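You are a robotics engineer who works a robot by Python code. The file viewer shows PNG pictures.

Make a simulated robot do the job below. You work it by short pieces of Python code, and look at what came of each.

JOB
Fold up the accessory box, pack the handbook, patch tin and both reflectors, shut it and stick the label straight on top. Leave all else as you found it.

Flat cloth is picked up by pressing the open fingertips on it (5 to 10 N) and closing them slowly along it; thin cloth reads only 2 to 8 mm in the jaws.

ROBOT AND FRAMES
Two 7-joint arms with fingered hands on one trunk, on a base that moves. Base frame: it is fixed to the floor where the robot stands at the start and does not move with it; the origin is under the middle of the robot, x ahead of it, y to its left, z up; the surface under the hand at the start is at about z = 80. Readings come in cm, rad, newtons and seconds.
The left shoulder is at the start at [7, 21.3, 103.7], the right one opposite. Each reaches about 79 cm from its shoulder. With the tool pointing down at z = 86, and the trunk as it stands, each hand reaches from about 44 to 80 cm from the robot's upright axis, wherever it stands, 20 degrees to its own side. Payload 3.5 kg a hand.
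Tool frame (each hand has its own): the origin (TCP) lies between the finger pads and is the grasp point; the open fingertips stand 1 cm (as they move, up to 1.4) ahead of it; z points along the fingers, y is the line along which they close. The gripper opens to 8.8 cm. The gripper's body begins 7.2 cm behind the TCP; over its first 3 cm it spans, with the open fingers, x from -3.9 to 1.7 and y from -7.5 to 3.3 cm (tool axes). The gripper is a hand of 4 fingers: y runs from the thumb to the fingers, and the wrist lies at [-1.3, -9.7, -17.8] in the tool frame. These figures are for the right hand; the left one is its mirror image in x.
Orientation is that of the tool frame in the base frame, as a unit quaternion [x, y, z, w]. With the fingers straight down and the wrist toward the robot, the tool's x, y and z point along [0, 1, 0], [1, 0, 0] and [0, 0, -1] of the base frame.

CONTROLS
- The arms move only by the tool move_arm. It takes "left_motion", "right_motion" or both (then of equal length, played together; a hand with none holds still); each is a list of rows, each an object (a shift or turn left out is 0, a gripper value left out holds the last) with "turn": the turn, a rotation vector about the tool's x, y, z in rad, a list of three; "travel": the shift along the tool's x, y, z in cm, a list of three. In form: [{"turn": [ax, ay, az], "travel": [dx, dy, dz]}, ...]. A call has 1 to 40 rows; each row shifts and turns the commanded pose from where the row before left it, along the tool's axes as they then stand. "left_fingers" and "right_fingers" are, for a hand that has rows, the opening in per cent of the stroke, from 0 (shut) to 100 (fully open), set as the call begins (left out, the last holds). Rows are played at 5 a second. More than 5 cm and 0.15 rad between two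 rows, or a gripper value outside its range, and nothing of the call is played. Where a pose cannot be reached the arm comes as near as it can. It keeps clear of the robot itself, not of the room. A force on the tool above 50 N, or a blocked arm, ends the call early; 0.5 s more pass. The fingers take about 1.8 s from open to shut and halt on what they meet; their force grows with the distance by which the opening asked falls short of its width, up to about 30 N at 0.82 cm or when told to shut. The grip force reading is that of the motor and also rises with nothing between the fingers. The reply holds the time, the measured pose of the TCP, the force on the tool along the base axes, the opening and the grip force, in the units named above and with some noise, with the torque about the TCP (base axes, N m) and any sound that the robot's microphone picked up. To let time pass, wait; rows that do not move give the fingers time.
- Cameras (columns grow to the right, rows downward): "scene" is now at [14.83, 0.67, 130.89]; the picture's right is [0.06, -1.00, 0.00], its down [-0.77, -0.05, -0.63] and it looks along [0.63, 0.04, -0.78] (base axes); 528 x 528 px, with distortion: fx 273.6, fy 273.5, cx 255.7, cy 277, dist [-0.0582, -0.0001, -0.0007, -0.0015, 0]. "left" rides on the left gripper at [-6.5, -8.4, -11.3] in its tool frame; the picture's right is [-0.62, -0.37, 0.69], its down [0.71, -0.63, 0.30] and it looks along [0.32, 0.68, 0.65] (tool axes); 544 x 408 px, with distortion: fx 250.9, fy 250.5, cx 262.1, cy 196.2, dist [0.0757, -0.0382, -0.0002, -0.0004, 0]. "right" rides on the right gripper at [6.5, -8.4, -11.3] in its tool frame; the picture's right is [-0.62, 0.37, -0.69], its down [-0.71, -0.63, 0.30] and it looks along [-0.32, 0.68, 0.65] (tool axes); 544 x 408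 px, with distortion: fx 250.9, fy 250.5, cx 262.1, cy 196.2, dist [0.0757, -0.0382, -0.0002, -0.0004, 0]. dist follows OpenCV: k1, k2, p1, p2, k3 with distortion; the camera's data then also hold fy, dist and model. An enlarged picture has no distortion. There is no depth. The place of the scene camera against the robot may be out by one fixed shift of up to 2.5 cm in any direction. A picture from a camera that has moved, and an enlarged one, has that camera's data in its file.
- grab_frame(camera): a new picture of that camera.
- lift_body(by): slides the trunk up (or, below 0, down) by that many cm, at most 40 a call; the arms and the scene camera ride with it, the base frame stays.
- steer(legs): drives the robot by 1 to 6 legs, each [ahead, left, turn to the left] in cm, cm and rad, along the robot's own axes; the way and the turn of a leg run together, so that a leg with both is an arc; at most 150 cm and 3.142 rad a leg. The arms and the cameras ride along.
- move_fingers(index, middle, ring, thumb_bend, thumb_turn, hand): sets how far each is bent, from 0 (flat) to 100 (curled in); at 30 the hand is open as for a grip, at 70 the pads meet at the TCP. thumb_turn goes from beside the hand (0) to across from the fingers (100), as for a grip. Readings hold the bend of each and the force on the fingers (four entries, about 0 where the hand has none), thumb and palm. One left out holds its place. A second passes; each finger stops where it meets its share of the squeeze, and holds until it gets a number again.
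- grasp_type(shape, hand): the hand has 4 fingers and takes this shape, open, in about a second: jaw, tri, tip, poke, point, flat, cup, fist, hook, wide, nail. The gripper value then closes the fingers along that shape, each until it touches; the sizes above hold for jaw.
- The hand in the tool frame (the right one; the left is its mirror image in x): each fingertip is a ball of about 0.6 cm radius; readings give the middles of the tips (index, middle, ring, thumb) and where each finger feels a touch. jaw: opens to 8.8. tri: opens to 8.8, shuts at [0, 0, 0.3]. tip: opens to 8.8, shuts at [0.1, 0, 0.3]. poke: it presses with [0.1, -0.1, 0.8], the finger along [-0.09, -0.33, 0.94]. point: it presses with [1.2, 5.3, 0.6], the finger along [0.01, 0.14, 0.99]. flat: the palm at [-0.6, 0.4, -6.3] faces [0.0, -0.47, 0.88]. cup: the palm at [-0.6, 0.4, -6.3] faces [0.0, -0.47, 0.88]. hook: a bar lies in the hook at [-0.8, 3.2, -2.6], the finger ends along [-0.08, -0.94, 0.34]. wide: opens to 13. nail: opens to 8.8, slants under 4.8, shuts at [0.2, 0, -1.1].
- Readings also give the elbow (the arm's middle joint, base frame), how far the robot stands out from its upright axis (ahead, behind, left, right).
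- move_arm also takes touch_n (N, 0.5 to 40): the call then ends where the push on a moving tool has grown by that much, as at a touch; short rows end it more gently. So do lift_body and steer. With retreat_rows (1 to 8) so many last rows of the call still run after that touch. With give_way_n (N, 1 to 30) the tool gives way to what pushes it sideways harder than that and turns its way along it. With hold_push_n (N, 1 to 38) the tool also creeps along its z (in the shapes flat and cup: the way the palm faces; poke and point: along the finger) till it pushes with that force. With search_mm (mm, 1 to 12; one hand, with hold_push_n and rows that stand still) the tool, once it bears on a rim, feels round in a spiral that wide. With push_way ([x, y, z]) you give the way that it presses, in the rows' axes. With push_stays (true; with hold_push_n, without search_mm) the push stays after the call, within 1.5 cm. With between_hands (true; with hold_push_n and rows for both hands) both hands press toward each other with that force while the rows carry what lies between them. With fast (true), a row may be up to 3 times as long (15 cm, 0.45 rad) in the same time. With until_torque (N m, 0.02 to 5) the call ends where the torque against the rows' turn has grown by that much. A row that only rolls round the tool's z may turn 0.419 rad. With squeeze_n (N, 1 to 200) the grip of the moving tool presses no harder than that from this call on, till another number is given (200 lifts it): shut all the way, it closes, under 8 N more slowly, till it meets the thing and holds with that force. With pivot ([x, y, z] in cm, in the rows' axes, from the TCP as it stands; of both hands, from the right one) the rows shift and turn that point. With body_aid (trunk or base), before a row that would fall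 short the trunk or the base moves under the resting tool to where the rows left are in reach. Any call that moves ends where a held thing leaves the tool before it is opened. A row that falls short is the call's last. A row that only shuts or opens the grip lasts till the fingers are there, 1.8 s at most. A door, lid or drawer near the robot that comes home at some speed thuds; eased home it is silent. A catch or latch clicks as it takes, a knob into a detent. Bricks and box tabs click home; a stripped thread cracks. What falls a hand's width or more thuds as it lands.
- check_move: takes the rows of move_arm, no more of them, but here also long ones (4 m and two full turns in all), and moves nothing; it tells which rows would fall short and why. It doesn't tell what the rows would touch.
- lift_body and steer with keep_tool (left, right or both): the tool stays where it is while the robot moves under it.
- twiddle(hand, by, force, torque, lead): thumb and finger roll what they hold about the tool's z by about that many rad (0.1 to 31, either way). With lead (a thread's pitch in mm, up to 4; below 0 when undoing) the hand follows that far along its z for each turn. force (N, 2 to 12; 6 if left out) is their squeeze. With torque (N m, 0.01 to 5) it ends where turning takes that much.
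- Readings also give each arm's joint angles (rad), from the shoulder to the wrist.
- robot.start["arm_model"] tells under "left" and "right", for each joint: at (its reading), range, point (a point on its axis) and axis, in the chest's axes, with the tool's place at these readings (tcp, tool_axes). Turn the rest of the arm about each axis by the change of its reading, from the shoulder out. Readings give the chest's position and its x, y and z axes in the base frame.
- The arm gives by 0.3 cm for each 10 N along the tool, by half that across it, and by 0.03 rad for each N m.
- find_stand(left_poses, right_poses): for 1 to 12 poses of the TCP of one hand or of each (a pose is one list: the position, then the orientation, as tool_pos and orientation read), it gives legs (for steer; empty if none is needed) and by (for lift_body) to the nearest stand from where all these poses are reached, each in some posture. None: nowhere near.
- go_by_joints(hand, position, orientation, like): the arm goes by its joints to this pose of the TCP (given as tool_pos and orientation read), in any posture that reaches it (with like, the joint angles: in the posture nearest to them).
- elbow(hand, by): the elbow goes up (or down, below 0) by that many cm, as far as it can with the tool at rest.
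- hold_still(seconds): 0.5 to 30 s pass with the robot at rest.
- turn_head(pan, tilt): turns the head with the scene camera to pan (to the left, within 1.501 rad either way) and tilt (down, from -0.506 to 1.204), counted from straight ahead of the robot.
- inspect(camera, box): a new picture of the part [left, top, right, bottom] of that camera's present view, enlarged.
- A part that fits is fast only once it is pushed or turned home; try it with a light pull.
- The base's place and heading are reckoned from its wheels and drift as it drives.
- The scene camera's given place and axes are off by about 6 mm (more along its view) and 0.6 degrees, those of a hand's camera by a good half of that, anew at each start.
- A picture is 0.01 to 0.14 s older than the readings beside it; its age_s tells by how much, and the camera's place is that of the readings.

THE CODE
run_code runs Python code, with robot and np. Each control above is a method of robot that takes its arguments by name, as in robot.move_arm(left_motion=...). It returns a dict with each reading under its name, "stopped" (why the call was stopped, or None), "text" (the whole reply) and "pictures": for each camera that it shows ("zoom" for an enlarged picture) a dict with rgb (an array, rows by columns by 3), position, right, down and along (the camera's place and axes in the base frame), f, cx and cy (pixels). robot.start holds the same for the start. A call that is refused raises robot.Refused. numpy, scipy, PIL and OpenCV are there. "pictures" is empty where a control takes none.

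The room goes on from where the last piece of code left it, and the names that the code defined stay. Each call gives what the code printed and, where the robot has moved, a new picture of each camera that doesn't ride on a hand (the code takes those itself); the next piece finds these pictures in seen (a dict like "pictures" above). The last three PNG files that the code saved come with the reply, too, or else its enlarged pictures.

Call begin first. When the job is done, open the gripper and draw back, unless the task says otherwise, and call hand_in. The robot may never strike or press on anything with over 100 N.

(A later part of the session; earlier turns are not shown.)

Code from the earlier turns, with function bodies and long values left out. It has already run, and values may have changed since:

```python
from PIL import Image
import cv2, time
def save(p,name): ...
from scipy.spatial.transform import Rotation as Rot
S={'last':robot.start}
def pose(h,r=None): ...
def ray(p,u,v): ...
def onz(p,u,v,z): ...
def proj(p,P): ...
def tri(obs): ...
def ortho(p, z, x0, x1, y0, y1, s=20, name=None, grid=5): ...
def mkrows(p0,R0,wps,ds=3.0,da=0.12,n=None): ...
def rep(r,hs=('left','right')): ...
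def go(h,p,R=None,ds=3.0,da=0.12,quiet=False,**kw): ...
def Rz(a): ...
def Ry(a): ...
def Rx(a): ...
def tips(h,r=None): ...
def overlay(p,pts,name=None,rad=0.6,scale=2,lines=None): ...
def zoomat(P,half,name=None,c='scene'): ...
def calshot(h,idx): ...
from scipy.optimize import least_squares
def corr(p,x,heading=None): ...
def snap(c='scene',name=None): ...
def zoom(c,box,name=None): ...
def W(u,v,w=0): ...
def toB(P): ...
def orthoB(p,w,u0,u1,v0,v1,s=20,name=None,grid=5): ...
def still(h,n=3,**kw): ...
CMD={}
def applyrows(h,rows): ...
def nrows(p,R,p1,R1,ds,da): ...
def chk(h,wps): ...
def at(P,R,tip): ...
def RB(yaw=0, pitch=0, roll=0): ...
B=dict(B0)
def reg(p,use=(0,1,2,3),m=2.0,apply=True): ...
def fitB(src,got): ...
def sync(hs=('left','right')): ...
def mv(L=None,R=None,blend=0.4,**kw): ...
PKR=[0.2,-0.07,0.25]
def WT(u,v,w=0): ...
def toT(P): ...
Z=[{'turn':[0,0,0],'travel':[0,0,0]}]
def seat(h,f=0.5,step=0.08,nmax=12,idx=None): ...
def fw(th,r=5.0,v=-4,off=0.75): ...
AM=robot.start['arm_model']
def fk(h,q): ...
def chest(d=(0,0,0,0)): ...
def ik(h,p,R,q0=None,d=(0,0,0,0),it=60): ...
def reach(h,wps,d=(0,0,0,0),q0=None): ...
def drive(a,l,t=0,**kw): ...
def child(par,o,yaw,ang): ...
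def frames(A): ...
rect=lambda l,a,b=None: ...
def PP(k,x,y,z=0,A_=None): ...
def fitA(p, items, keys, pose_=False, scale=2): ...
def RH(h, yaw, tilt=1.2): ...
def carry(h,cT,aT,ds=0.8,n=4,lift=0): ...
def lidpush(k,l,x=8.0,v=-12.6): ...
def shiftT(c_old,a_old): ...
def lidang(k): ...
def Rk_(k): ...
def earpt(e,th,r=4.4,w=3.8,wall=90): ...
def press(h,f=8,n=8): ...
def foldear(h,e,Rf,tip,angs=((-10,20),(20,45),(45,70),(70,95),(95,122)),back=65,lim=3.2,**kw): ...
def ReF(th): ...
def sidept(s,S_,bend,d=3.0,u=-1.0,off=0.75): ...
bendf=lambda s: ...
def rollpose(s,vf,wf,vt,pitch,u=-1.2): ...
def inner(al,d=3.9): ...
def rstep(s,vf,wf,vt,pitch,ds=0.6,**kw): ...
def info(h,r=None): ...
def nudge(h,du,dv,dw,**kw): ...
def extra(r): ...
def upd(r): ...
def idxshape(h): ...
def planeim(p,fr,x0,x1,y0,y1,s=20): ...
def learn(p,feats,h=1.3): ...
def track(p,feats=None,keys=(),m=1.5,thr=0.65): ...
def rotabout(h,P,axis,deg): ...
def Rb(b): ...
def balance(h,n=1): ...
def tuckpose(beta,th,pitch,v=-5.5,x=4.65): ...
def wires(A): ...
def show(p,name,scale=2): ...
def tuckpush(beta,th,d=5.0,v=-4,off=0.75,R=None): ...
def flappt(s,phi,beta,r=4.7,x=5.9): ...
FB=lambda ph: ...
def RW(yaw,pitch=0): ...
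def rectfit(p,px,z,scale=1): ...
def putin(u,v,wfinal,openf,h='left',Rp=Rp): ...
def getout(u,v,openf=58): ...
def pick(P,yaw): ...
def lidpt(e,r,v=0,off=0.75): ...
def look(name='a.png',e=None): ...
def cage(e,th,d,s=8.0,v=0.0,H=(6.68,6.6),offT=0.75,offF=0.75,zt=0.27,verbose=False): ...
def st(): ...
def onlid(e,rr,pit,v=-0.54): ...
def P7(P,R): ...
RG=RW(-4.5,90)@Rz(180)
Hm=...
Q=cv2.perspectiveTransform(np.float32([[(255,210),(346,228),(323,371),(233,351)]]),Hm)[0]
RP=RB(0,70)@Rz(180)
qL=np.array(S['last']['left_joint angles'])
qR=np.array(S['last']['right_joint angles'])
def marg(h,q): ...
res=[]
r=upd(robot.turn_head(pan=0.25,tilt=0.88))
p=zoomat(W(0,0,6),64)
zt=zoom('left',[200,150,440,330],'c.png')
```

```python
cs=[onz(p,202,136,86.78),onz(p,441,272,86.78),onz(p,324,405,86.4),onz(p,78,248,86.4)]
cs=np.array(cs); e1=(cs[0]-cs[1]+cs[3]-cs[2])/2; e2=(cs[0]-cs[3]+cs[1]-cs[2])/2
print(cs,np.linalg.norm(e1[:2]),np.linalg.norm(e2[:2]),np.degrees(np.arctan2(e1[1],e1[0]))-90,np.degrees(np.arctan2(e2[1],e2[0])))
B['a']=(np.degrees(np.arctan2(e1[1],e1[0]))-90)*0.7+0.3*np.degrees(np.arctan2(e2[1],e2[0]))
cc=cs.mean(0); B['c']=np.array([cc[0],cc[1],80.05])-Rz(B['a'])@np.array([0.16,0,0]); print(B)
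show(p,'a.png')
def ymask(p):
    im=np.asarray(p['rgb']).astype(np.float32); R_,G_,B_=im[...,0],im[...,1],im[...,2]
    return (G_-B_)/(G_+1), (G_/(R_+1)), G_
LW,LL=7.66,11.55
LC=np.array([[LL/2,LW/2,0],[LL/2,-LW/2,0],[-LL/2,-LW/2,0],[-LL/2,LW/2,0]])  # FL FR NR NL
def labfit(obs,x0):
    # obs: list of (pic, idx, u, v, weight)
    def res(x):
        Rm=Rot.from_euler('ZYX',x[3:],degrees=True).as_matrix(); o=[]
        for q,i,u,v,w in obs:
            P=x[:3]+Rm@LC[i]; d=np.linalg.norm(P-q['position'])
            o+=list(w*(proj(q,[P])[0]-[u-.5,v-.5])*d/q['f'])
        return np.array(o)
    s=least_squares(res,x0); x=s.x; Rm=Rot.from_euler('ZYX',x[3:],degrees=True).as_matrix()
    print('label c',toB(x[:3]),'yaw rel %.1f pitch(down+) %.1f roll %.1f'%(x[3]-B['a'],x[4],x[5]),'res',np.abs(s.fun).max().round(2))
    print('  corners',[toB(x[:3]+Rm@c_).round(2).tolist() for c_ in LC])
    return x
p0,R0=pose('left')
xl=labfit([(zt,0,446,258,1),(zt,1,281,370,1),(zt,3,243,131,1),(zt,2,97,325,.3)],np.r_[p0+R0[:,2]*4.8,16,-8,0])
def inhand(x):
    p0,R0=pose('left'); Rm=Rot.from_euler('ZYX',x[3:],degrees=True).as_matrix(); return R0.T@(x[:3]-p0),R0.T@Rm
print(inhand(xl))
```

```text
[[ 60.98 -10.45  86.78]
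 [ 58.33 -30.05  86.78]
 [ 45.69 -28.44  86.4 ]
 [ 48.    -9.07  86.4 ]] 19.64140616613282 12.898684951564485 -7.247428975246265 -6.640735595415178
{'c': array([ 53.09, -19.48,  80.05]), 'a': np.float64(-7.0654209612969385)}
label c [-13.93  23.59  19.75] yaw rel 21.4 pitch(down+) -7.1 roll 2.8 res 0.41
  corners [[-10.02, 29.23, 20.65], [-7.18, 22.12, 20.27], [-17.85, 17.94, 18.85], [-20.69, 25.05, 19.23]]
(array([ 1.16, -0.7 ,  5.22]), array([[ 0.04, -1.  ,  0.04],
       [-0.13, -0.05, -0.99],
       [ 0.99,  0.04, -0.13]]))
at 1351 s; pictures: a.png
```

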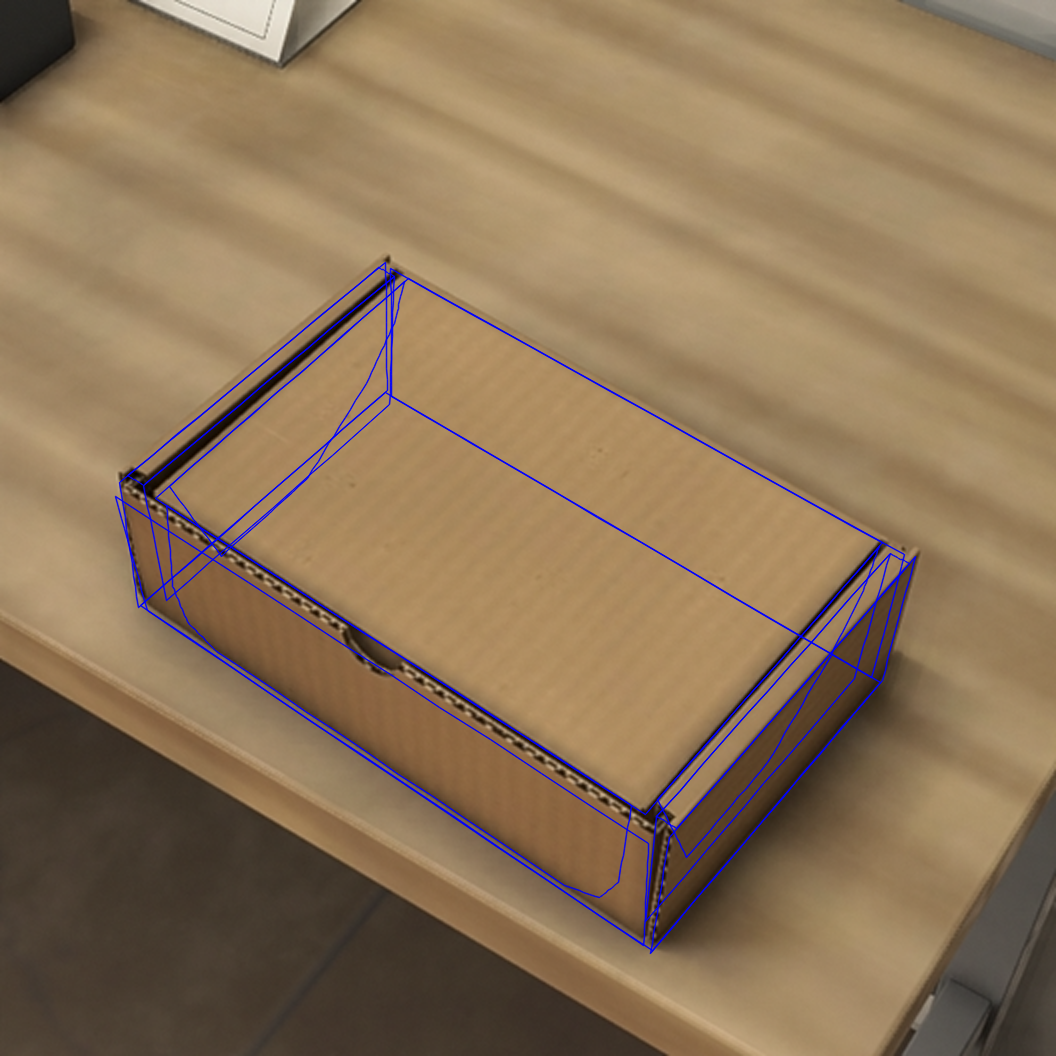

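```python
B['c']=W(0.15,0,0)
upd(robot.grasp_type(shape='poke',hand='right'))
RP=RB(0,72)@Rz(180)
wl=[(W(-9,8,15),RB(8,82)@Rz(180)),(W(-4.6,-1.3,12.2),RP)]
wr=[at(W(5.5,-10,12.5),RB(55,15),PKR)]
t1=chk('left',wl+[(W(-4.6,-1.3,8.8),RP),(W(-9,-1.3,9),RP)]); t2=chk('right',wr+[at(W(5.3,-1.5,11),RB(55,15),PKR),at(W(5.3,-1.5,7.3),RB(55,15),PKR)]); print(t1,t2,sep='\n')
if t1.startswith('every') and t2.startswith('every'):
    r=mv(L=wl,ds=1.8,da=0.06); r=mv(R=wr,ds=2.5)
    print(r['right_fingertips'])
    zs=zoomat(W(0,-1,8),50,'a.png')
    zt=zoom('left',[190,140,440,328],'b.png')
    pr=snap('right','c.png')
```

```text
every row is in reach
left fingertips at the last pose, as now bent (base frame): [[44.4, -19.1, 88.7], [44.2, -20.6, 88.6], [38.8, -21.2, 91.0], [44.5, -19.9, 89.5]]
every row is in reach
right fingertips at the last pose, as now bent (base frame): [[58.7, -21.4, 87.3], [58.3, -23.4, 90.9], [59.0, -24.6, 91.6], [57.3, -21.8, 90.7]]
left pos [ 48.35 -20.16  92.23] q [-0.533, 0.608, -0.44, 0.39] F [-0.2  0.   0.6] w 0.02 ff [3.6, 3.5, 0.0, 0.0, 7.0, 0.0]
   err left [-0.17  0.06 -0.02] B [-4.77 -1.26 12.18]
right pos [ 57.56 -30.38  92.8 ] q [0.356, 0.926, 0.12, 0.048] F [-1.   0.6 -0.3] w 0.0 ff [0.1, 0.0, 0.0, 0.0, 0.0, 0.0]
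   err right [-0.06 -0.15 -0.01] B [  5.62 -10.27  12.75]
[[0.2, 0.11, 0.24], [-0.8, -0.27, -4.02], [-2.13, -0.52, -4.7], [0.51, -0.16, -3.41]]
at 1360 s; pictures: scene, a.png, b.png, c.png
```

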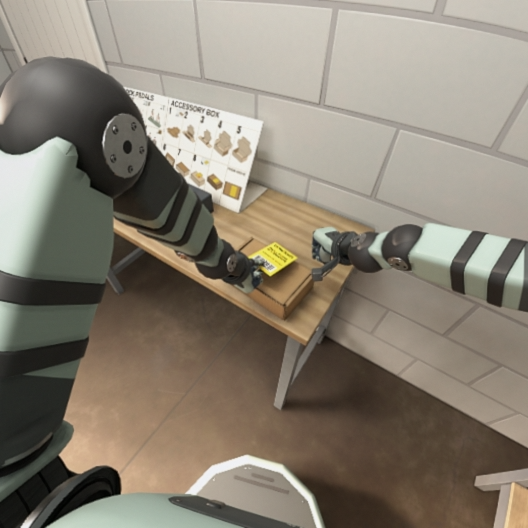

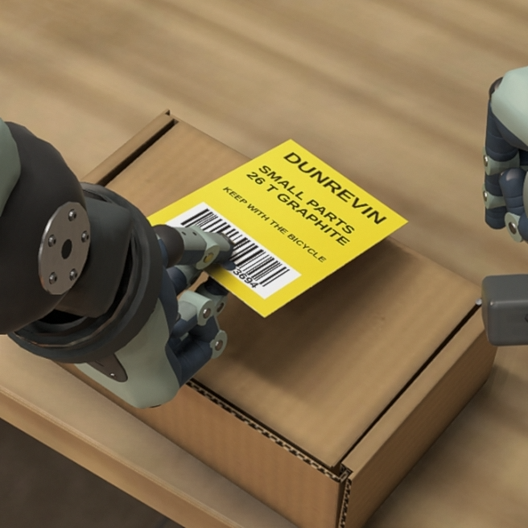

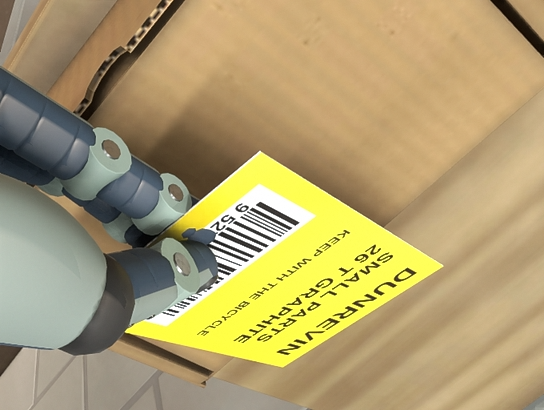

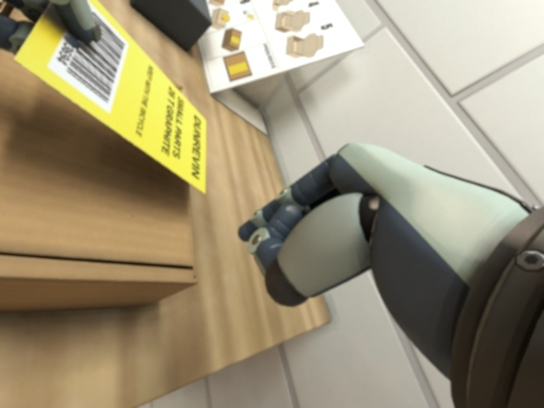

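```python
def labfit2(obs,x0,boxobs=()):
    # obs: (cam,pic,idx,u,v); hand cameras get a free shift in their own axes (prior), boxobs: (cam,pic,uvw,u,v)
    prior={'left':np.array([0.1,-0.33,0]),'right':np.array([0.1,0.5,0])}
    def cam(n,q,x):
        if n=='scene': return q
        o=x[6:9] if n=='left' else x[9:12]
        q=dict(q); q['position']=np.array(q['position'])+o[0]*np.array(q['right'])+o[1]*np.array(q['down'])+o[2]*np.array(q['along']); return q
    def res(x):
        Rm=Rot.from_euler('ZYX',x[3:6],degrees=True).as_matrix(); o=[]
        for n,q,i,u,v in list(obs)+list(boxobs):
            q=cam(n,q,x); P=x[:3]+Rm@LC[i] if np.isscalar(i) else W(*i); d=np.linalg.norm(P-q['position'])
            o+=list((proj(q,[P])[0]-[u-.5,v-.5])*d/q['f'])
        o+=list((x[6:9]-prior['left'])*[.4,.4,.15])+list((x[9:12]-prior['right'])*.12)
        return np.array(o)
    s=least_squares(res,np.r_[x0[:6],prior['left'],prior['right']]); x=s.x; Rm=Rot.from_euler('ZYX',x[3:6],degrees=True).as_matrix()
    print('label c',toB(x[:3]),'yaw rel %.1f pitch(down+) %.1f roll %.1f'%(x[3]-B['a'],x[4],x[5]),'res',np.abs(s.fun).max().round(2),'cam',x[6:])
    print('  corners',[toB(x[:3]+Rm@c_).round(2).tolist() for c_ in LC])
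    return x[:6]
obs=[('scene',zs,0,290,140),('scene',zs,1,408,221),('scene',zs,2,265,318),('left',zt,0,444,266),('left',zt,1,283,367),('left',zt,3,260,151),('right',pr,1,205,193),('right',pr,0,206,120),('right',pr,2,14,58)]
xl=labfit2(obs,np.r_[W(0,-1.5,11),-7,10,0],[('right',pr,(6.83,-9.7,6.75),192,265)])
print(inhand(xl))
print(toB(onz(zs,178,121,86.8)),toB(onz(zs,477,303,86.8)),toB(onz(zs,339,461,86.5)))
```

```text
label c [ 0.04 -1.41 11.75] yaw rel -2.8 pitch(down+) 13.7 roll 4.7 res 0.26 cam [ 0.41 -0.34 -0.3   0.61  0.17 -0.33]
  corners [[5.9, 2.12, 10.68], [5.38, -5.5, 10.08], [-5.83, -4.95, 12.82], [-5.31, 2.67, 13.42]]
(array([ 0.19, -1.07,  4.74]), array([[ 0.04, -1.  ,  0.09],
       [-0.08, -0.09, -0.99],
       [ 1.  ,  0.04, -0.08]]))
[6.52 9.95 6.75] [ 5.65 -9.74  6.75] [-6.08 -9.76  6.45]
at 1360 s; pictures: none, as the robot has not moved
```

```python
from scipy.ndimage import map_coordinates
def yel(q):
    im=np.asarray(q['rgb']).astype(np.float32); return (im[...,1]-im[...,2])/(im[...,1]+20)+ 2*np.minimum(im[...,1]/(im[...,0]+1)-0.85,0.12)*0
def edgepts(q,uvc,rng=9,n=24):
    im=np.asarray(q['rgb']).astype(np.float32); G=im[...,1]; Y=im[...,1]-im[...,2]; out=[]
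    cen=np.mean(uvc,0)
    for i in range(4):
        a,b=uvc[i],uvc[(i+1)%4]; t=(b-a)/np.linalg.norm(b-a); nn=np.array([-t[1],t[0]]); 
        if nn@(a-cen)<0: nn=-nn
        for s_ in np.linspace(.06,.94,n):
            c=a+s_*(b-a); ds=np.arange(-rng-3,rng+3,.25); P=c+ds[:,None]*nn
            if P.min()<1 or P[:,0].max()>im.shape[1]-2 or P[:,1].max()>im.shape[0]-2: continue
            g=map_coordinates(G,[P[:,1],P[:,0]],order=1); y=map_coordinates(Y,[P[:,1],P[:,0]],order=1); rr=map_coordinates(im[...,0],[P[:,1],P[:,0]],order=1)
            gin=np.median(g[:8]); gout=np.median(g[-8:])
            if np.median(y[:8])<60 or gin<0.88*np.median(rr[:8]) or gin-gout<22: continue
            k=np.where(g>(gin+gout)/2)[0].max()
            if k>=len(ds)-9 or k<9: continue
            f=(g[k]-(gin+gout)/2)/(g[k]-g[k+1]+1e-6)
            out.append((i,c+(ds[k]+.25*f)*nn))
    return out
CO={'left':np.array([0.1,-0.33,0]),'right':np.array([0.3,0.4,0])}
def camo(n,q,o):
    if n=='scene': return q
    q=dict(q); q['position']=np.array(q['position'])+o[0]*np.array(q['right'])+o[1]*np.array(q['down'])+o[2]*np.array(q['along']); return q
def labedge(pics,x0,grip=True,name=None,size=False,rngs=(16,7,5),plane=None):
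    x=np.r_[x0[:6],CO['left'],CO['right'],1,1]
    def corners(x): return x[:3]+(LC*[x[12],x[13],1])@Rot.from_euler('ZYX',x[3:6],degrees=True).as_matrix().T
    p0,R0=pose('left')
    for rng in rngs:
        E=[(n,q,edgepts(q,proj(camo(n,q,x[6:9] if n=='left' else x[9:12]),corners(x)),rng)) for n,q in pics]
        def res(x):
            C=corners(x); o=[]
            for n,q,pts in E:
                qq=camo(n,q,x[6:9] if n=='left' else x[9:12]); uv=proj(qq,C); sc=np.linalg.norm(x[:3]-q['position'])/q['f']
                for i,pt in pts:
                    a,b=uv[i],uv[(i+1)%4]; t=(b-a)/np.linalg.norm(b-a); o.append(((pt-a)@[-t[1],t[0]])*sc)
            o+=list((x[6:9]-CO['left'])*.4)+list((x[9:12]-CO['right'])*.2)+list((x[12:14]-1)*(3 if size else 100))
            nrm=Rot.from_euler('ZYX',x[3:6],degrees=True).as_matrix()[:,2]
            if grip: o.append(0.7*nrm@(p0+R0@[0,-0.15,0.3]-x[:3]))
            if plane is not None: o+=[3*(toB(x[:3])[2]-plane[0]),x[4]-plane[1],x[5]]
            return np.array(o)
        s=least_squares(res,x,loss='soft_l1',f_scale=0.05); x=s.x
    print('label c',toB(x[:3]),'yaw rel %.1f pitch(down+) %.1f roll %.1f'%(x[3]-B['a'],x[4],x[5]),'rms',np.sqrt(np.median(s.fun**2)).round(3),'cam',x[6:12],'size',x[12:]*[LL,LW],[[sum(1 for i,_ in e[2] if i==k) for k in range(4)] for e in E])
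    print('  corners',[toB(c_).round(2).tolist() for c_ in corners(x)])
    if name:
        ims=[]
        for n,q,pts in E:
            im=np.ascontiguousarray(np.asarray(q['rgb']).astype(np.uint8)); uv=proj(camo(n,q,x[6:9] if n=='left' else x[9:12]),corners(x))
            cv2.polylines(im,[np.round(uv*16).astype(np.int32)],True,(0,0,255),1,cv2.LINE_AA,4)
            for i,pt in pts: cv2.circle(im,tuple(np.round(pt).astype(int)),1,(255,0,0),-1)
            o=np.zeros((528,544,3),np.uint8); o[:im.shape[0],:im.shape[1]]=im[:528,:544]; ims.append(o)
        Image.fromarray(np.hstack(ims)).save(name)
    return x
zr=zoom('right',[0,0,272,204])
xe=labedge([('scene',zs),('left',zt),('right',zr)],xl,name='a.png',size=True)
print(inhand(xe[:6]))
```

```text
label c [ 0.17 -1.35 11.49] yaw rel -3.0 pitch(down+) 13.4 roll 5.1 rms 0.008 cam [ 0.59 -0.35  0.2   0.27  0.13  0.19] size [11.37  7.59] [[24, 24, 7, 24], [24, 17, 9, 24], [24, 24, 11, 20]]
  corners [[5.97, 2.12, 10.51], [5.41, -5.42, 9.85], [-5.63, -4.83, 12.48], [-5.08, 2.71, 13.13]]
(array([ 0.13, -0.87,  4.94]), array([[ 0.05, -0.99,  0.1 ],
       [-0.08, -0.1 , -0.99],
       [ 1.  ,  0.04, -0.09]]))
at 1360 s; pictures: a.png
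```

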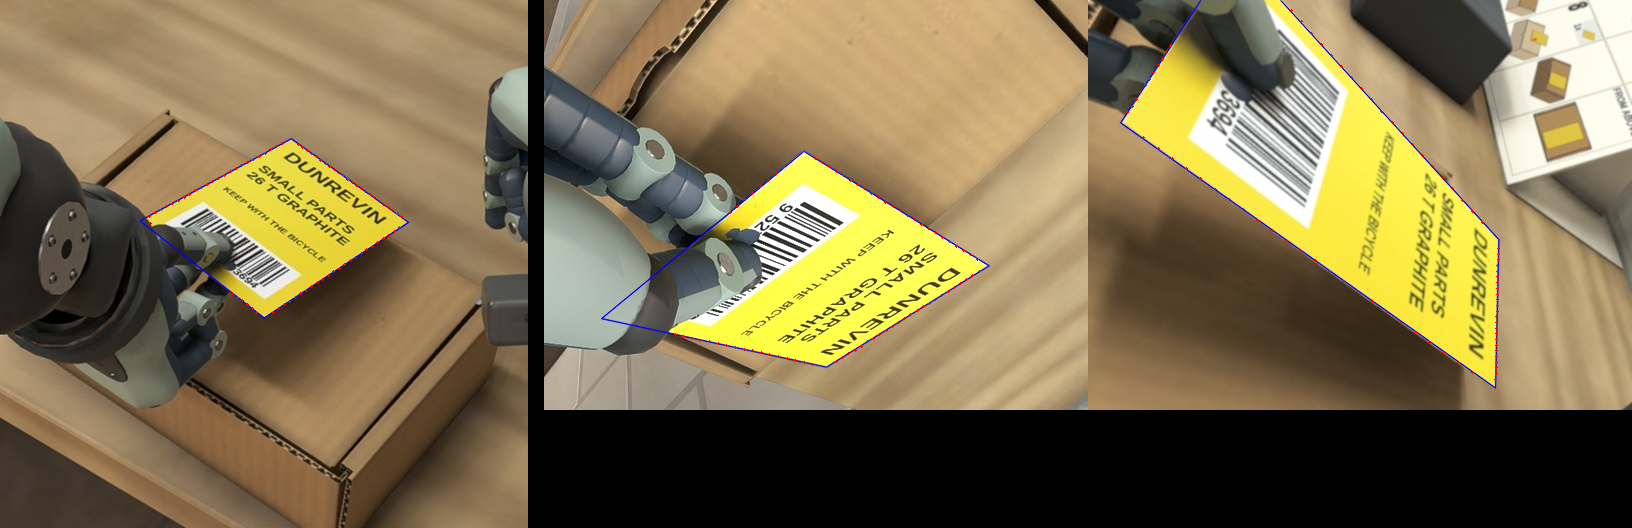

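```python
LW,LL=7.6,11.4
LC=np.array([[LL/2,LW/2,0],[LL/2,-LW/2,0],[-LL/2,-LW/2,0],[-LL/2,LW/2,0]])
CO={'left':xe[6:9].copy(),'right':xe[9:12].copy()}
def aim(x,far,pitch,yaw=0):
    c_,Rh=inhand(x[:6]); Rl=Rot.from_euler('ZYX',[B['a']+yaw,pitch,0],degrees=True).as_matrix()
    cen=W(*far)-Rl@[LL/2,0,0]; Rt=Rl@Rh.T; pt=cen-Rt@c_
    p0,R0=pose('left'); pc,Rc=CMD['left']
    return (pc+(pt-p0),Rt@R0.T@Rc),np.r_[cen,B['a']+yaw,pitch,0]
def meas(x0,name='a.png',cams=('scene','left','right'),**kw):
    pics=[]
    for n in cams:
        if n=='scene': q=zoomat(W(0,-1,8),50)
        elif n=='left': q=zoom('left',[190,140,440,328])
        else: q=zoom('right',[0,0,340,255])
        pics.append((n,q))
    return labedge(pics,x0,name=name,**kw),pics
wp,xg=aim(xe,(5.85,-1.5,7.5),15)
t=chk('left',[wp]); print(t)
if t.startswith('every'):
    r=mv(L=[wp],ds=0.6,da=0.03,touch_n=2.5,blend=0)
    xe,pics=meas(xg)
    print(inhand(xe[:6]))
```

```text
every row is in reach
left fingertips at the last pose, as now bent (base frame): [[48.9, -20.1, 89.6], [48.8, -21.5, 89.5], [43.5, -22.5, 92.2], [49.1, -20.8, 90.4]]
left pos [ 48.74 -20.63  89.96] q [0.58, -0.577, 0.439, -0.372] F [-0.1 -0.4 -1. ] w 0.02 ff [3.5, 3.3, 0.0, 0.0, 6.9, 0.0]
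   err left [0.08 0.07 0.07] B [-4.33 -1.68  9.91]
label c [ 0.54 -1.48  8.85] yaw rel 0.0 pitch(down+) 15.0 roll 0.1 rms 0.009 cam [ 0.65 -0.45  0.26  0.23  0.15  0.32] size [11.4  7.6] [[24, 24, 7, 21], [21, 17, 9, 24], [24, 24, 11, 21]]
  corners [[6.05, 2.32, 7.38], [6.05, -5.28, 7.37], [-4.96, -5.29, 10.32], [-4.96, 2.31, 10.33]]
(array([ 0.08, -0.65,  4.95]), array([[ 0.05, -0.99,  0.1 ],
       [-0.08, -0.1 , -0.99],
       [ 1.  ,  0.04, -0.08]]))
at 1362 s; pictures: scene, a.png
```

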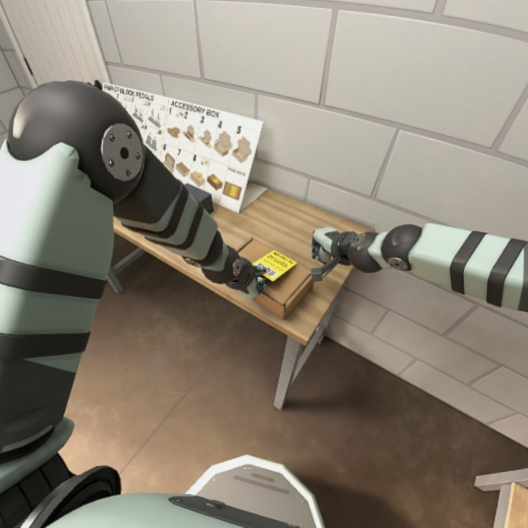

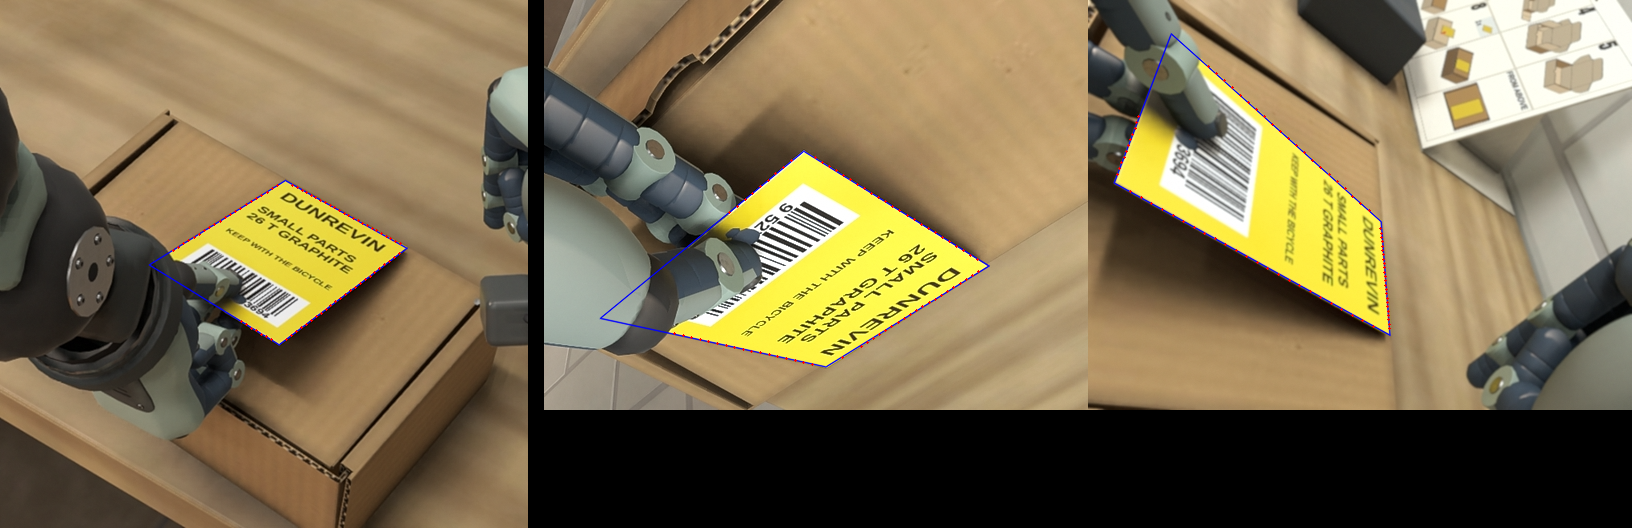

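```python
def orthoL(q,w,name=None,s=30,lines=True):
    us=9-(np.arange(int(18*s))+.5)/s; vs=13-(np.arange(int(26*s))+.5)/s
    U,V=np.meshgrid(us,vs,indexing='ij')
    P=B['c']+np.stack([U.ravel(),V.ravel(),np.full(U.size,w)],1)@Rz(B['a']).T
    uv=proj(q,P).astype(np.float32)
    im=np.ascontiguousarray(cv2.remap(np.asarray(q['rgb']).astype(np.uint8),uv[:,0].reshape(U.shape),uv[:,1].reshape(U.shape),cv2.INTER_CUBIC))
    if lines:
        for u in range(-8,9,1):
            for v in range(-12,13,2): cv2.drawMarker(im,(int((13-v)*s),int((9-u)*s)),(255,0,0),cv2.MARKER_CROSS,5,1)
            cv2.putText(im,'%g'%u,(2,int((9-u)*s)+4),cv2.FONT_HERSHEY_SIMPLEX,.4,(0,0,255),1)
    if name: Image.fromarray(im).save(name)
    return im
orthoL(p,6.7,'a.png'); orthoL(pics[0][1],6.7,'b.png');
```

```text
at 1362 s; pictures: a.png, b.png
```

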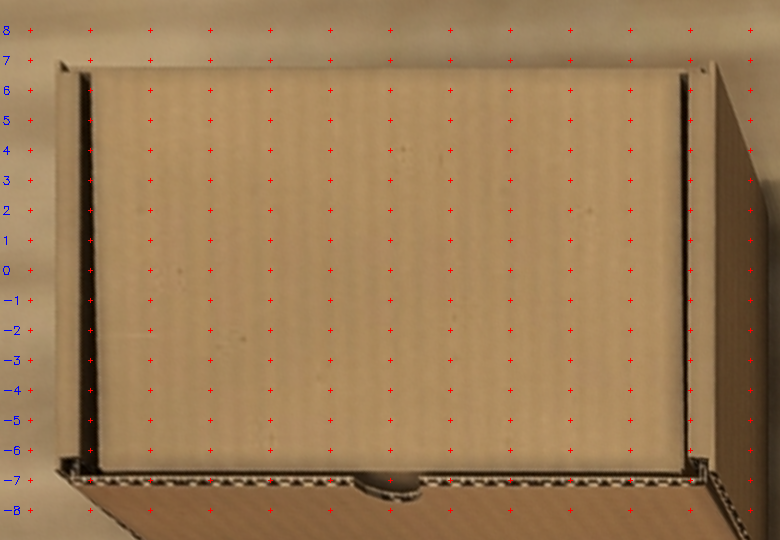

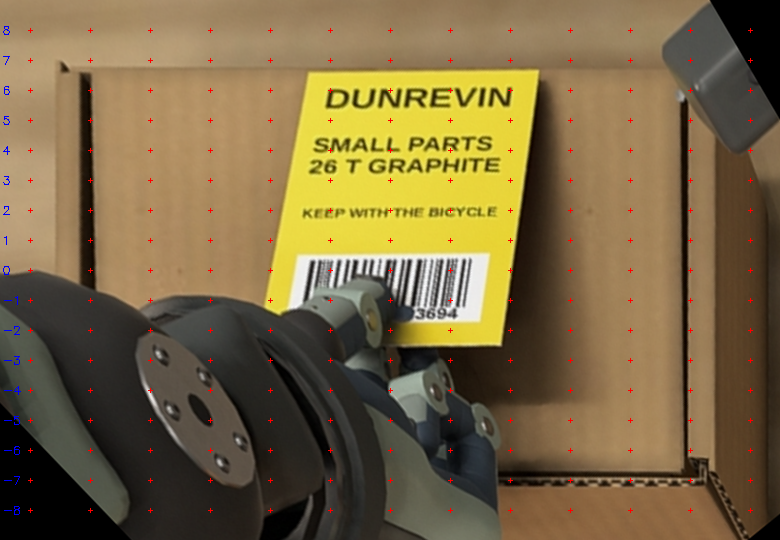

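```python
wp,xg=aim(xe,(5.85,-1.55,6.72),14.2)
r=mv(L=[wp],ds=0.15,da=0.02,touch_n=2.5,blend=0)
xe,pics=meas(xg)
print(inhand(xe[:6]))
orthoL(pics[0][1],6.72,'b.png')
zoom('right',[100,100,260,220],'c.png');
```

```text
left pos [ 48.31 -20.84  88.99] q [0.579, -0.572, 0.445, -0.373] F [-0.3 -0.2  0.4] w 0.02 ff [3.5, 4.0, 0.0, 0.0, 7.0, 0.0]
   err left [-0.11 -0.11 -0.1 ] B [-4.73 -1.94  8.94]
label c [ 0.37 -1.69  8.18] yaw rel -0.0 pitch(down+) 12.7 roll -0.4 rms 0.008 cam [ 0.57 -0.29  0.37  0.17  0.22  0.43] size [11.4  7.6] [[24, 24, 7, 23], [24, 17, 9, 24], [24, 24, 9, 22]]
  corners [[5.92, 2.11, 6.89], [5.93, -5.49, 6.95], [-5.19, -5.48, 9.46], [-5.2, 2.12, 9.4]]
(array([ 0.05, -0.94,  5.07]), array([[ 0.05, -0.99,  0.1 ],
       [-0.1 , -0.1 , -0.99],
       [ 0.99,  0.04, -0.11]]))
at 1363 s; pictures: scene, a.png, b.png, c.png
```

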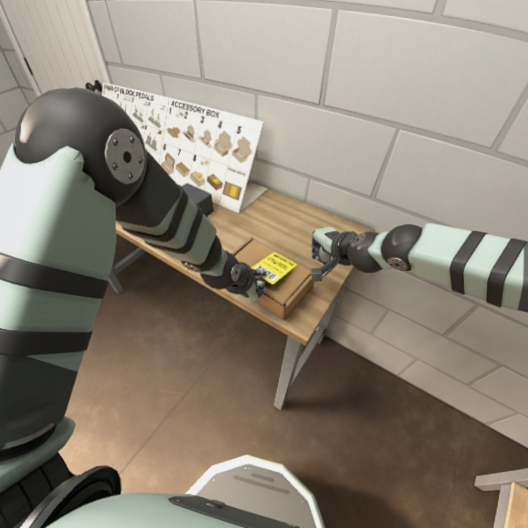

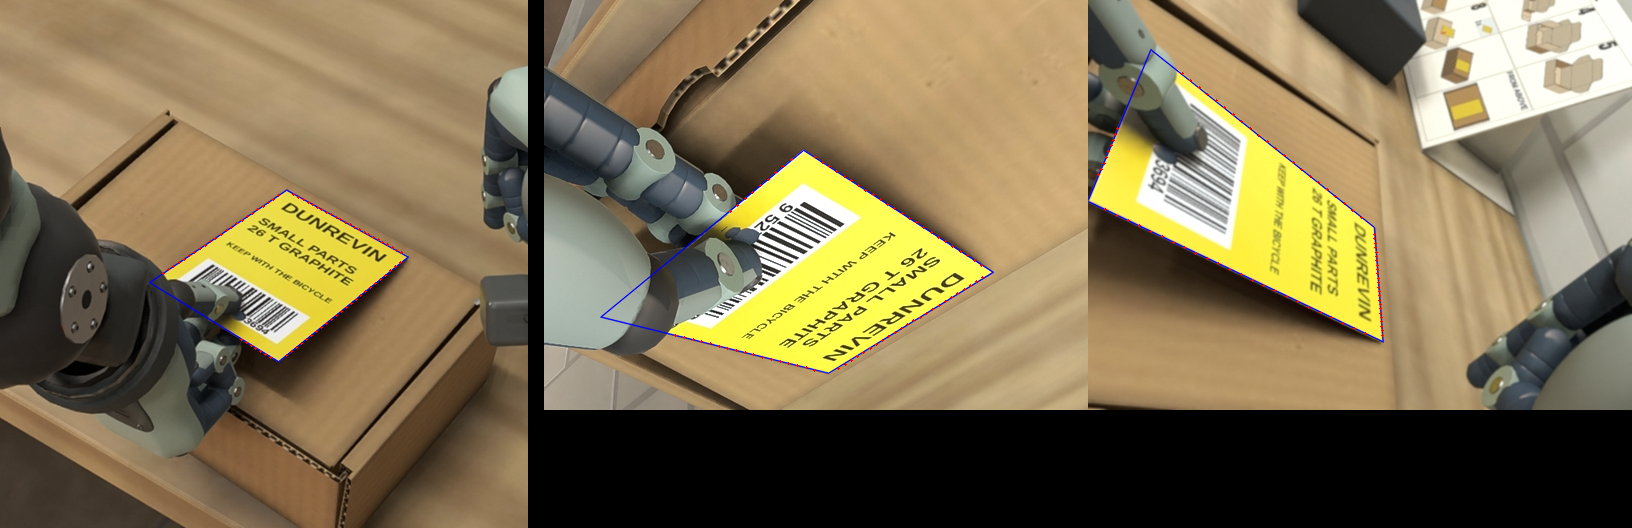

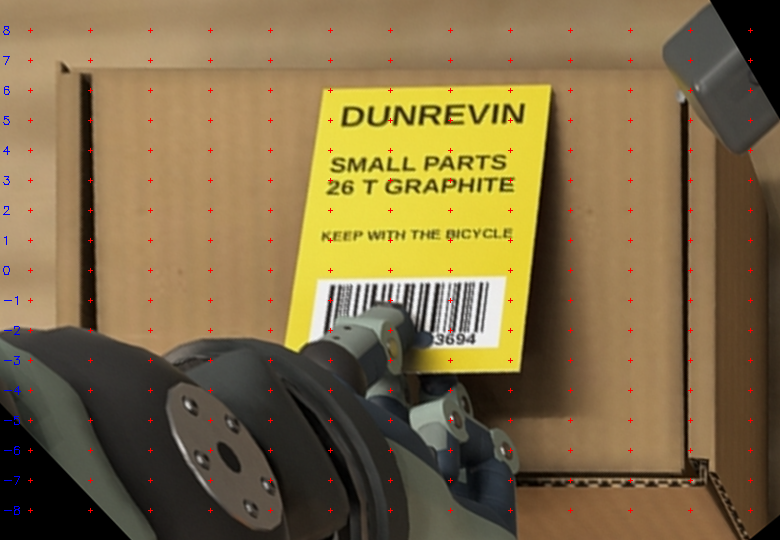

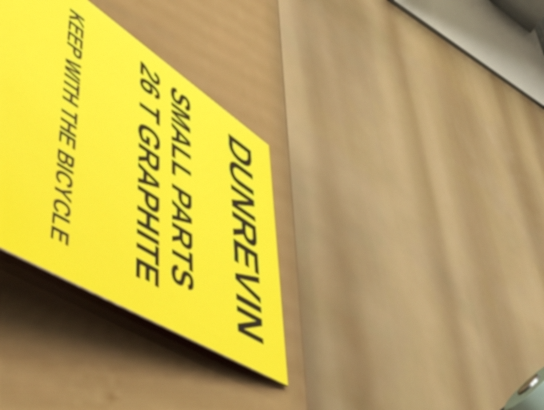

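```python
RK=RB(55,15); tk=np.array(S['last']['right_fingertips'][0]); print(tk)
r=mv(R=[at(W(5.4,-1.7,11),RK,tk),at(W(5.4,-1.7,8.3),RK,tk)],ds=1.2)
print(toB(tips('right')[0]))
for i in range(16):
    t_=toB(tips('right')[0]); 
    r=mv(R=[(CMD['right'][0]+Rz(B['a'])@np.array([0.5*(5.4-t_[0]),0.5*(-1.7-t_[1]),-0.08]) if t_[2]>7.9 else CMD['right'][0]+[0,0,-0.06],None)],quiet=True,blend=0)
    print(toB(tips('right')[0]).round(2),r['right_finger forces'][0],r['left_finger forces'][:2])
    if r['right_finger forces'][0]>0.5: break
xe,pics=meas(xe,cams=('scene','left'))
zoomat(W(0,-1,8),40,'b.png');
```

```text
[0.2  0.11 0.24]
right pos [ 58.45 -22.23  88.57] q [0.356, 0.925, 0.12, 0.048] F [-0.3 -0.3 -0.3] w 0.0 ff [0.0, 0.0, 0.1, 0.1, 0.0, 0.1]
   err right [ 0.02 -0.12  0.02] B [ 5.5  -2.07  8.52]
[ 5.44 -1.82  8.32]
[ 5.55 -1.75  8.25] 0.1 [3.6, 3.9]
[ 5.37 -1.65  8.17] 0.1 [3.9, 4.0]
[ 5.4  -1.7   8.03] 0.0 [3.8, 4.5]
[ 5.42 -1.71  8.03] 0.1 [3.7, 4.4]
[ 5.44 -1.7   7.89] 0.0 [3.8, 4.7]
[ 5.46 -1.74  7.84] 0.0 [3.5, 5.9]
[ 5.34 -1.67  7.76] 0.0 [3.4, 4.7]
[ 5.35 -1.63  7.78] 0.1 [3.5, 4.7]
[ 5.37 -1.52  7.65] 0.1 [3.5, 4.9]
[ 5.39 -1.69  7.54] 0.2 [3.3, 5.0]
[ 5.31 -1.67  7.52] 0.3 [2.9, 5.2]
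[ 5.29 -1.85  7.4 ] 0.3 [2.9, 5.2]
[ 5.23 -1.61  7.27] 0.4 [2.8, 5.3]
[ 5.16 -1.79  7.21] 1.0 [2.6, 5.3]
label c [ 0.34 -1.61  8.06] yaw rel 0.1 pitch(down+) 12.4 roll 0.3 rms 0.005 cam [ 0.56 -0.33  0.32  0.27  0.13  0.19] size [11.4  7.6] [[7, 11, 7, 22], [19, 16, 9, 24]]
  corners [[5.91, 2.2, 6.85], [5.9, -5.4, 6.82], [-5.23, -5.41, 9.27], [-5.23, 2.19, 9.31]]
at 1373 s; pictures: scene, a.png, b.png
```

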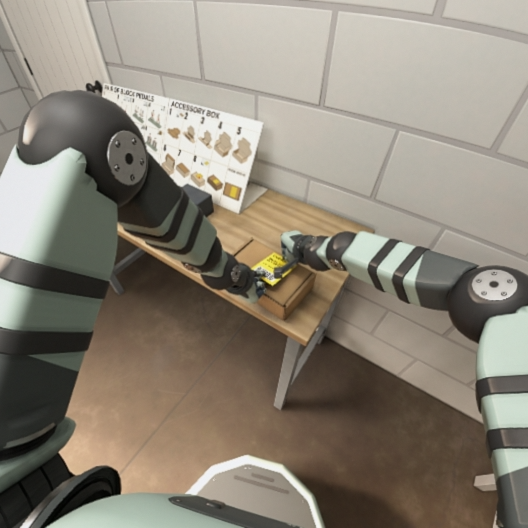

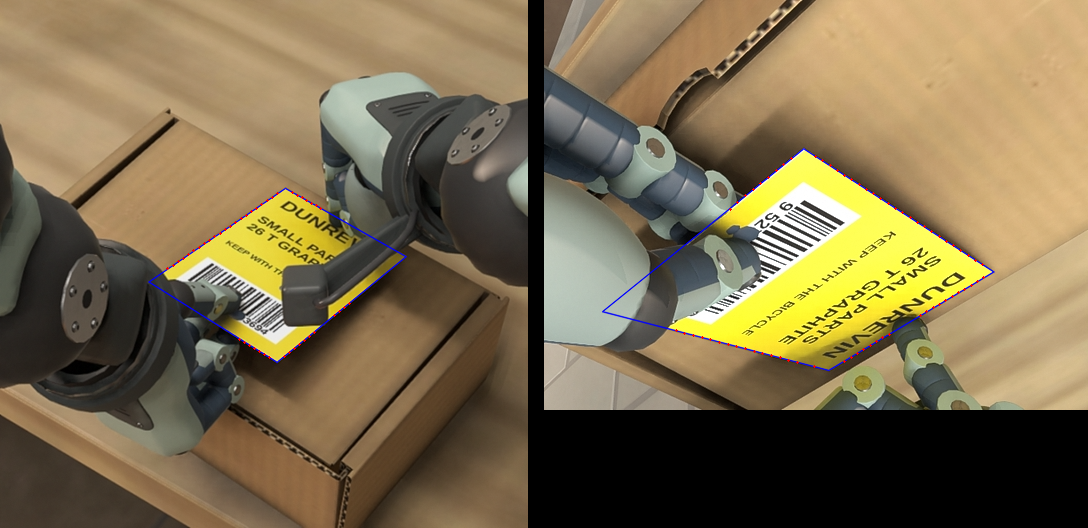

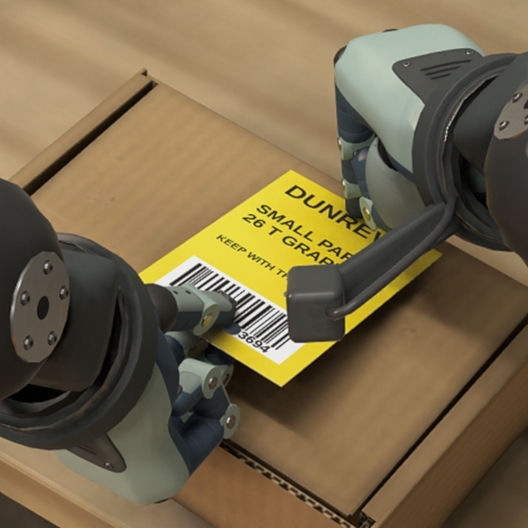

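```python
print(S['last']['left_bend'],S['last'].get('left_touch'))
b=S['last']['left_bend']
r=upd(robot.move_fingers(thumb_bend=max(b[3]-14,30),hand='left')); rep(r); print(r['left_fingertips'],r['left_bend'],r.get('left_touch'))
xe,pics=meas(xe,cams=('scene','left'),grip=False)
```

```text
[69.0, 71.0, 100.0, 70.0, 100.0] [[-0.68, -0.19, 0.24], [0.72, 0.02, 0.31], None, [-0.03, -0.22, 0.32]]
left pos [ 48.4  -20.79  88.98] q [0.58, -0.572, 0.445, -0.372] F [-0.4  0.1  0.5] w 1.0 ff [0.0, 0.8, 0.0, 0.0, 0.0, 0.1]
right pos [ 58.4  -22.1   87.61] q [0.356, 0.925, 0.12, 0.048] F [0.3 0.9 1.6] w 0.0 ff [0.9, 0.0, 0.0, 0.0, 0.0, 0.1]
[[-0.8, 0.23, 0.29], [0.66, 0.27, 0.26], [2.12, -0.31, -5.55], [0.14, -2.09, 0.22]] [70.0, 71.0, 100.0, 60.0, 100.0] [None, [0.49, 3.14, -1.9], None, None]
label c [ 0.23 -1.7   8.38] yaw rel -0.0 pitch(down+) 13.8 roll 0.2 rms 0.004 cam [ 0.58 -0.42  0.17  0.27  0.13  0.19] size [11.4  7.6] [[8, 14, 7, 19], [16, 6, 18, 24]]
  corners [[5.77, 2.1, 7.03], [5.76, -5.5, 7.01], [-5.31, -5.49, 9.73], [-5.3, 2.11, 9.76]]
at 1374 s; pictures: scene, a.png
```

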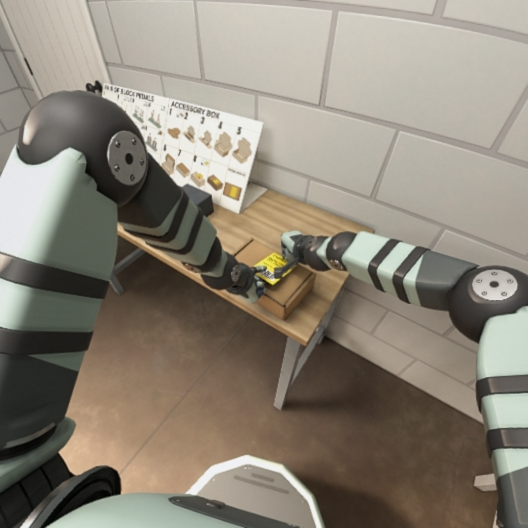

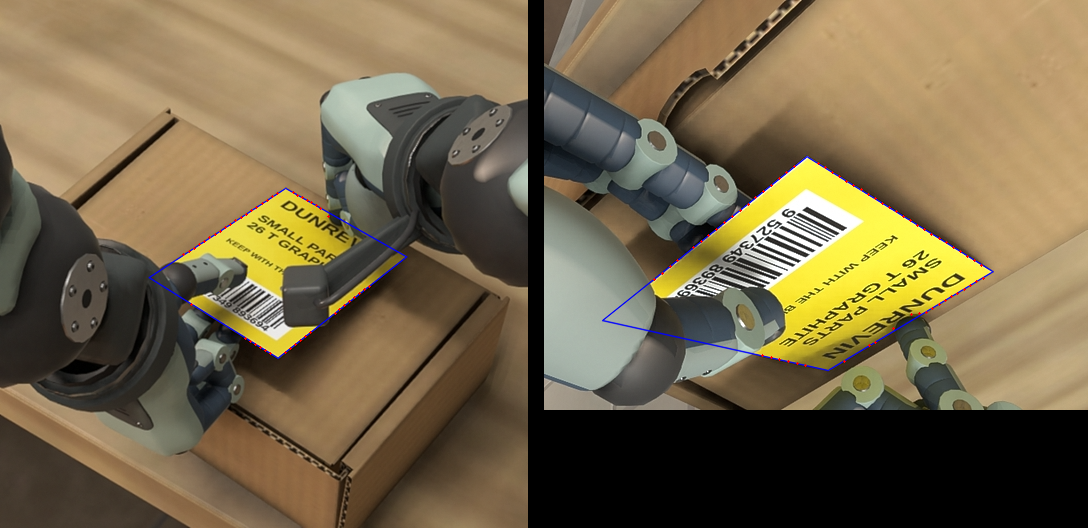

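```python
pc=CMD['left'][0].copy(); Rb=Rz(B['a'])
r=mv(L=[(pc+Rb@[-0.2,0,0.15],None),(pc+Rb@[-1.0,0,-0.15],None),(pc+Rb@[-2.0,0,-0.55],None),(pc+Rb@[-3.2,0,-0.55],None)],ds=0.15,touch_n=3,blend=0)
rep(r,['right'])
xg=np.r_[W(0.15,-1.6,6.7),B['a'],-1,0]
zs=zoomat(W(0,-1,8),50,'b.png'); zt=zoom('left',[190,100,490,325],'c.png')
orthoL(zs,6.7,'a.png');
```

```text
left pos [ 45.3  -20.53  88.43] q [0.579, -0.572, 0.446, -0.372] F [ 0.5  0.6 -0.9] w 1.07 ff [0.0, 0.0, 0.0, 0.0, 0.1, 0.0]
   err left [ 0.05 -0.19 -0.11] B [-7.76 -2.    8.38]
right pos [ 58.43 -22.07  87.62] q [0.356, 0.925, 0.12, 0.048] F [-1.   0.2 -0.3] w 0.0 ff [0.1, 0.0, 0.0, 0.0, 0.0, 0.0]
at 1379 s; pictures: scene, b.png, c.png, a.png
```

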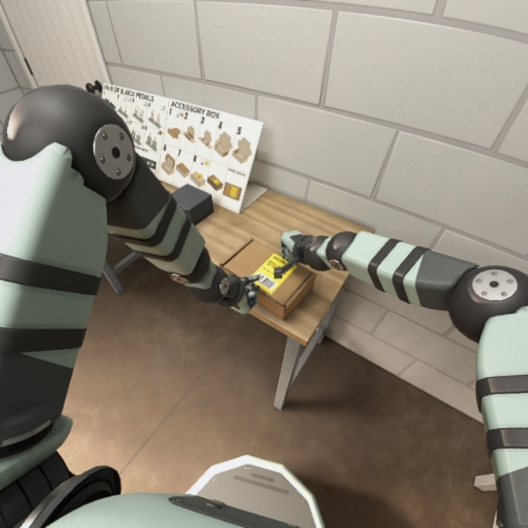

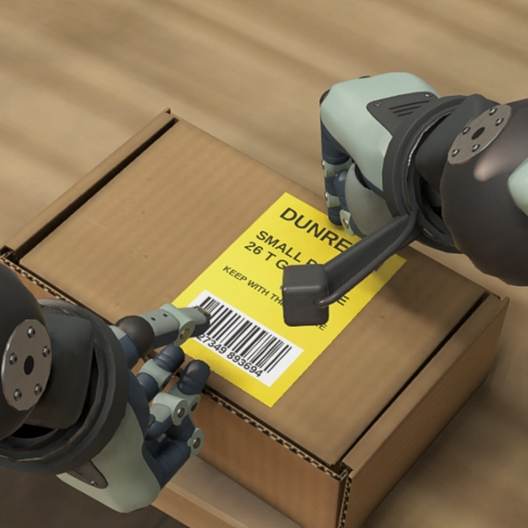

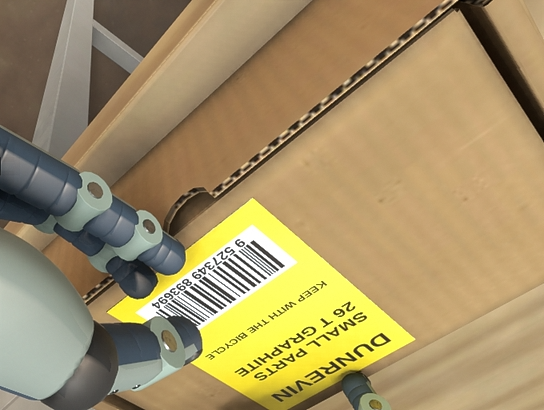

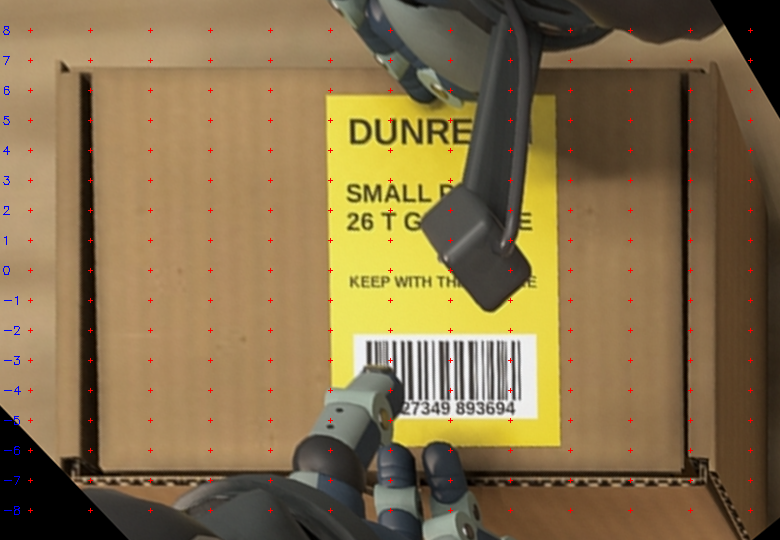

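```python
r=mv(L=[(CMD['left'][0]+Rb@[-3,0,2],None),(W(-11,6,13),RB(3,75)@Rz(180))],ds=1.5)
RK=RB(50,8)
def dab(u,v,f=10,n=6,first=False):
    r=mv(R=[at(W(u,v,8.4),RK,tk)],ds=1.2,quiet=True)
    r=mv(R=[at(W(u,v,6.6),RK,tk)],ds=0.25,touch_n=2.5,quiet=True)
    r=upd(robot.move_arm(right_motion=Z*n,hold_push_n=f)); 
    print((u,v),'tip',toB(tips('right')[0]).round(2),'ff',r['right_finger forces'][0],'F',r['right_contact_force'],r['stopped'])
    CMD['right']=(pose('right')[0],RK)
    r=mv(R=[(pose('right')[0]+[0,0,1.3],RK)],ds=0.7,quiet=True)
r=mv(R=[(CMD['right'][0]+[0,0,1.3],None)],ds=0.7,quiet=True)
print(chk('right',[at(W(0,-1.7,8.4),RK,tk),at(W(4.8,1.2,6.6),RK,tk),at(W(-4.7,-4.6,6.6),RK,tk)]))
dab(0,-1.7,n=10)
zt=zoom('left',[190,60,490,285],'c.png')
zs=zoomat(W(0,-1,8),50); orthoL(zs,6.7,'a.png');
```

```text
left pos [ 43.21 -12.34  92.98] q [-0.54, 0.58, -0.448, 0.415] F [0.1 0.7 0. ] w 1.07 ff [0.0, 0.0, 0.1, 0.0, 0.0, 0.1]
   err left [ 0.15 -0.15 -0.07] B [-10.84   5.87  12.93]
every row is in reach
right fingertips at the last pose, as now bent (base frame): [[48.0, -23.6, 86.5], [48.0, -24.9, 90.8], [48.6, -26.1, 91.4], [47.2, -23.8, 90.3]]
(0, -1.7) tip [-0.17 -1.81  7.24] ff 9.9 F [-0.3, 1.4, 10.1] None
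at 1390 s; pictures: scene, c.png, a.png
```

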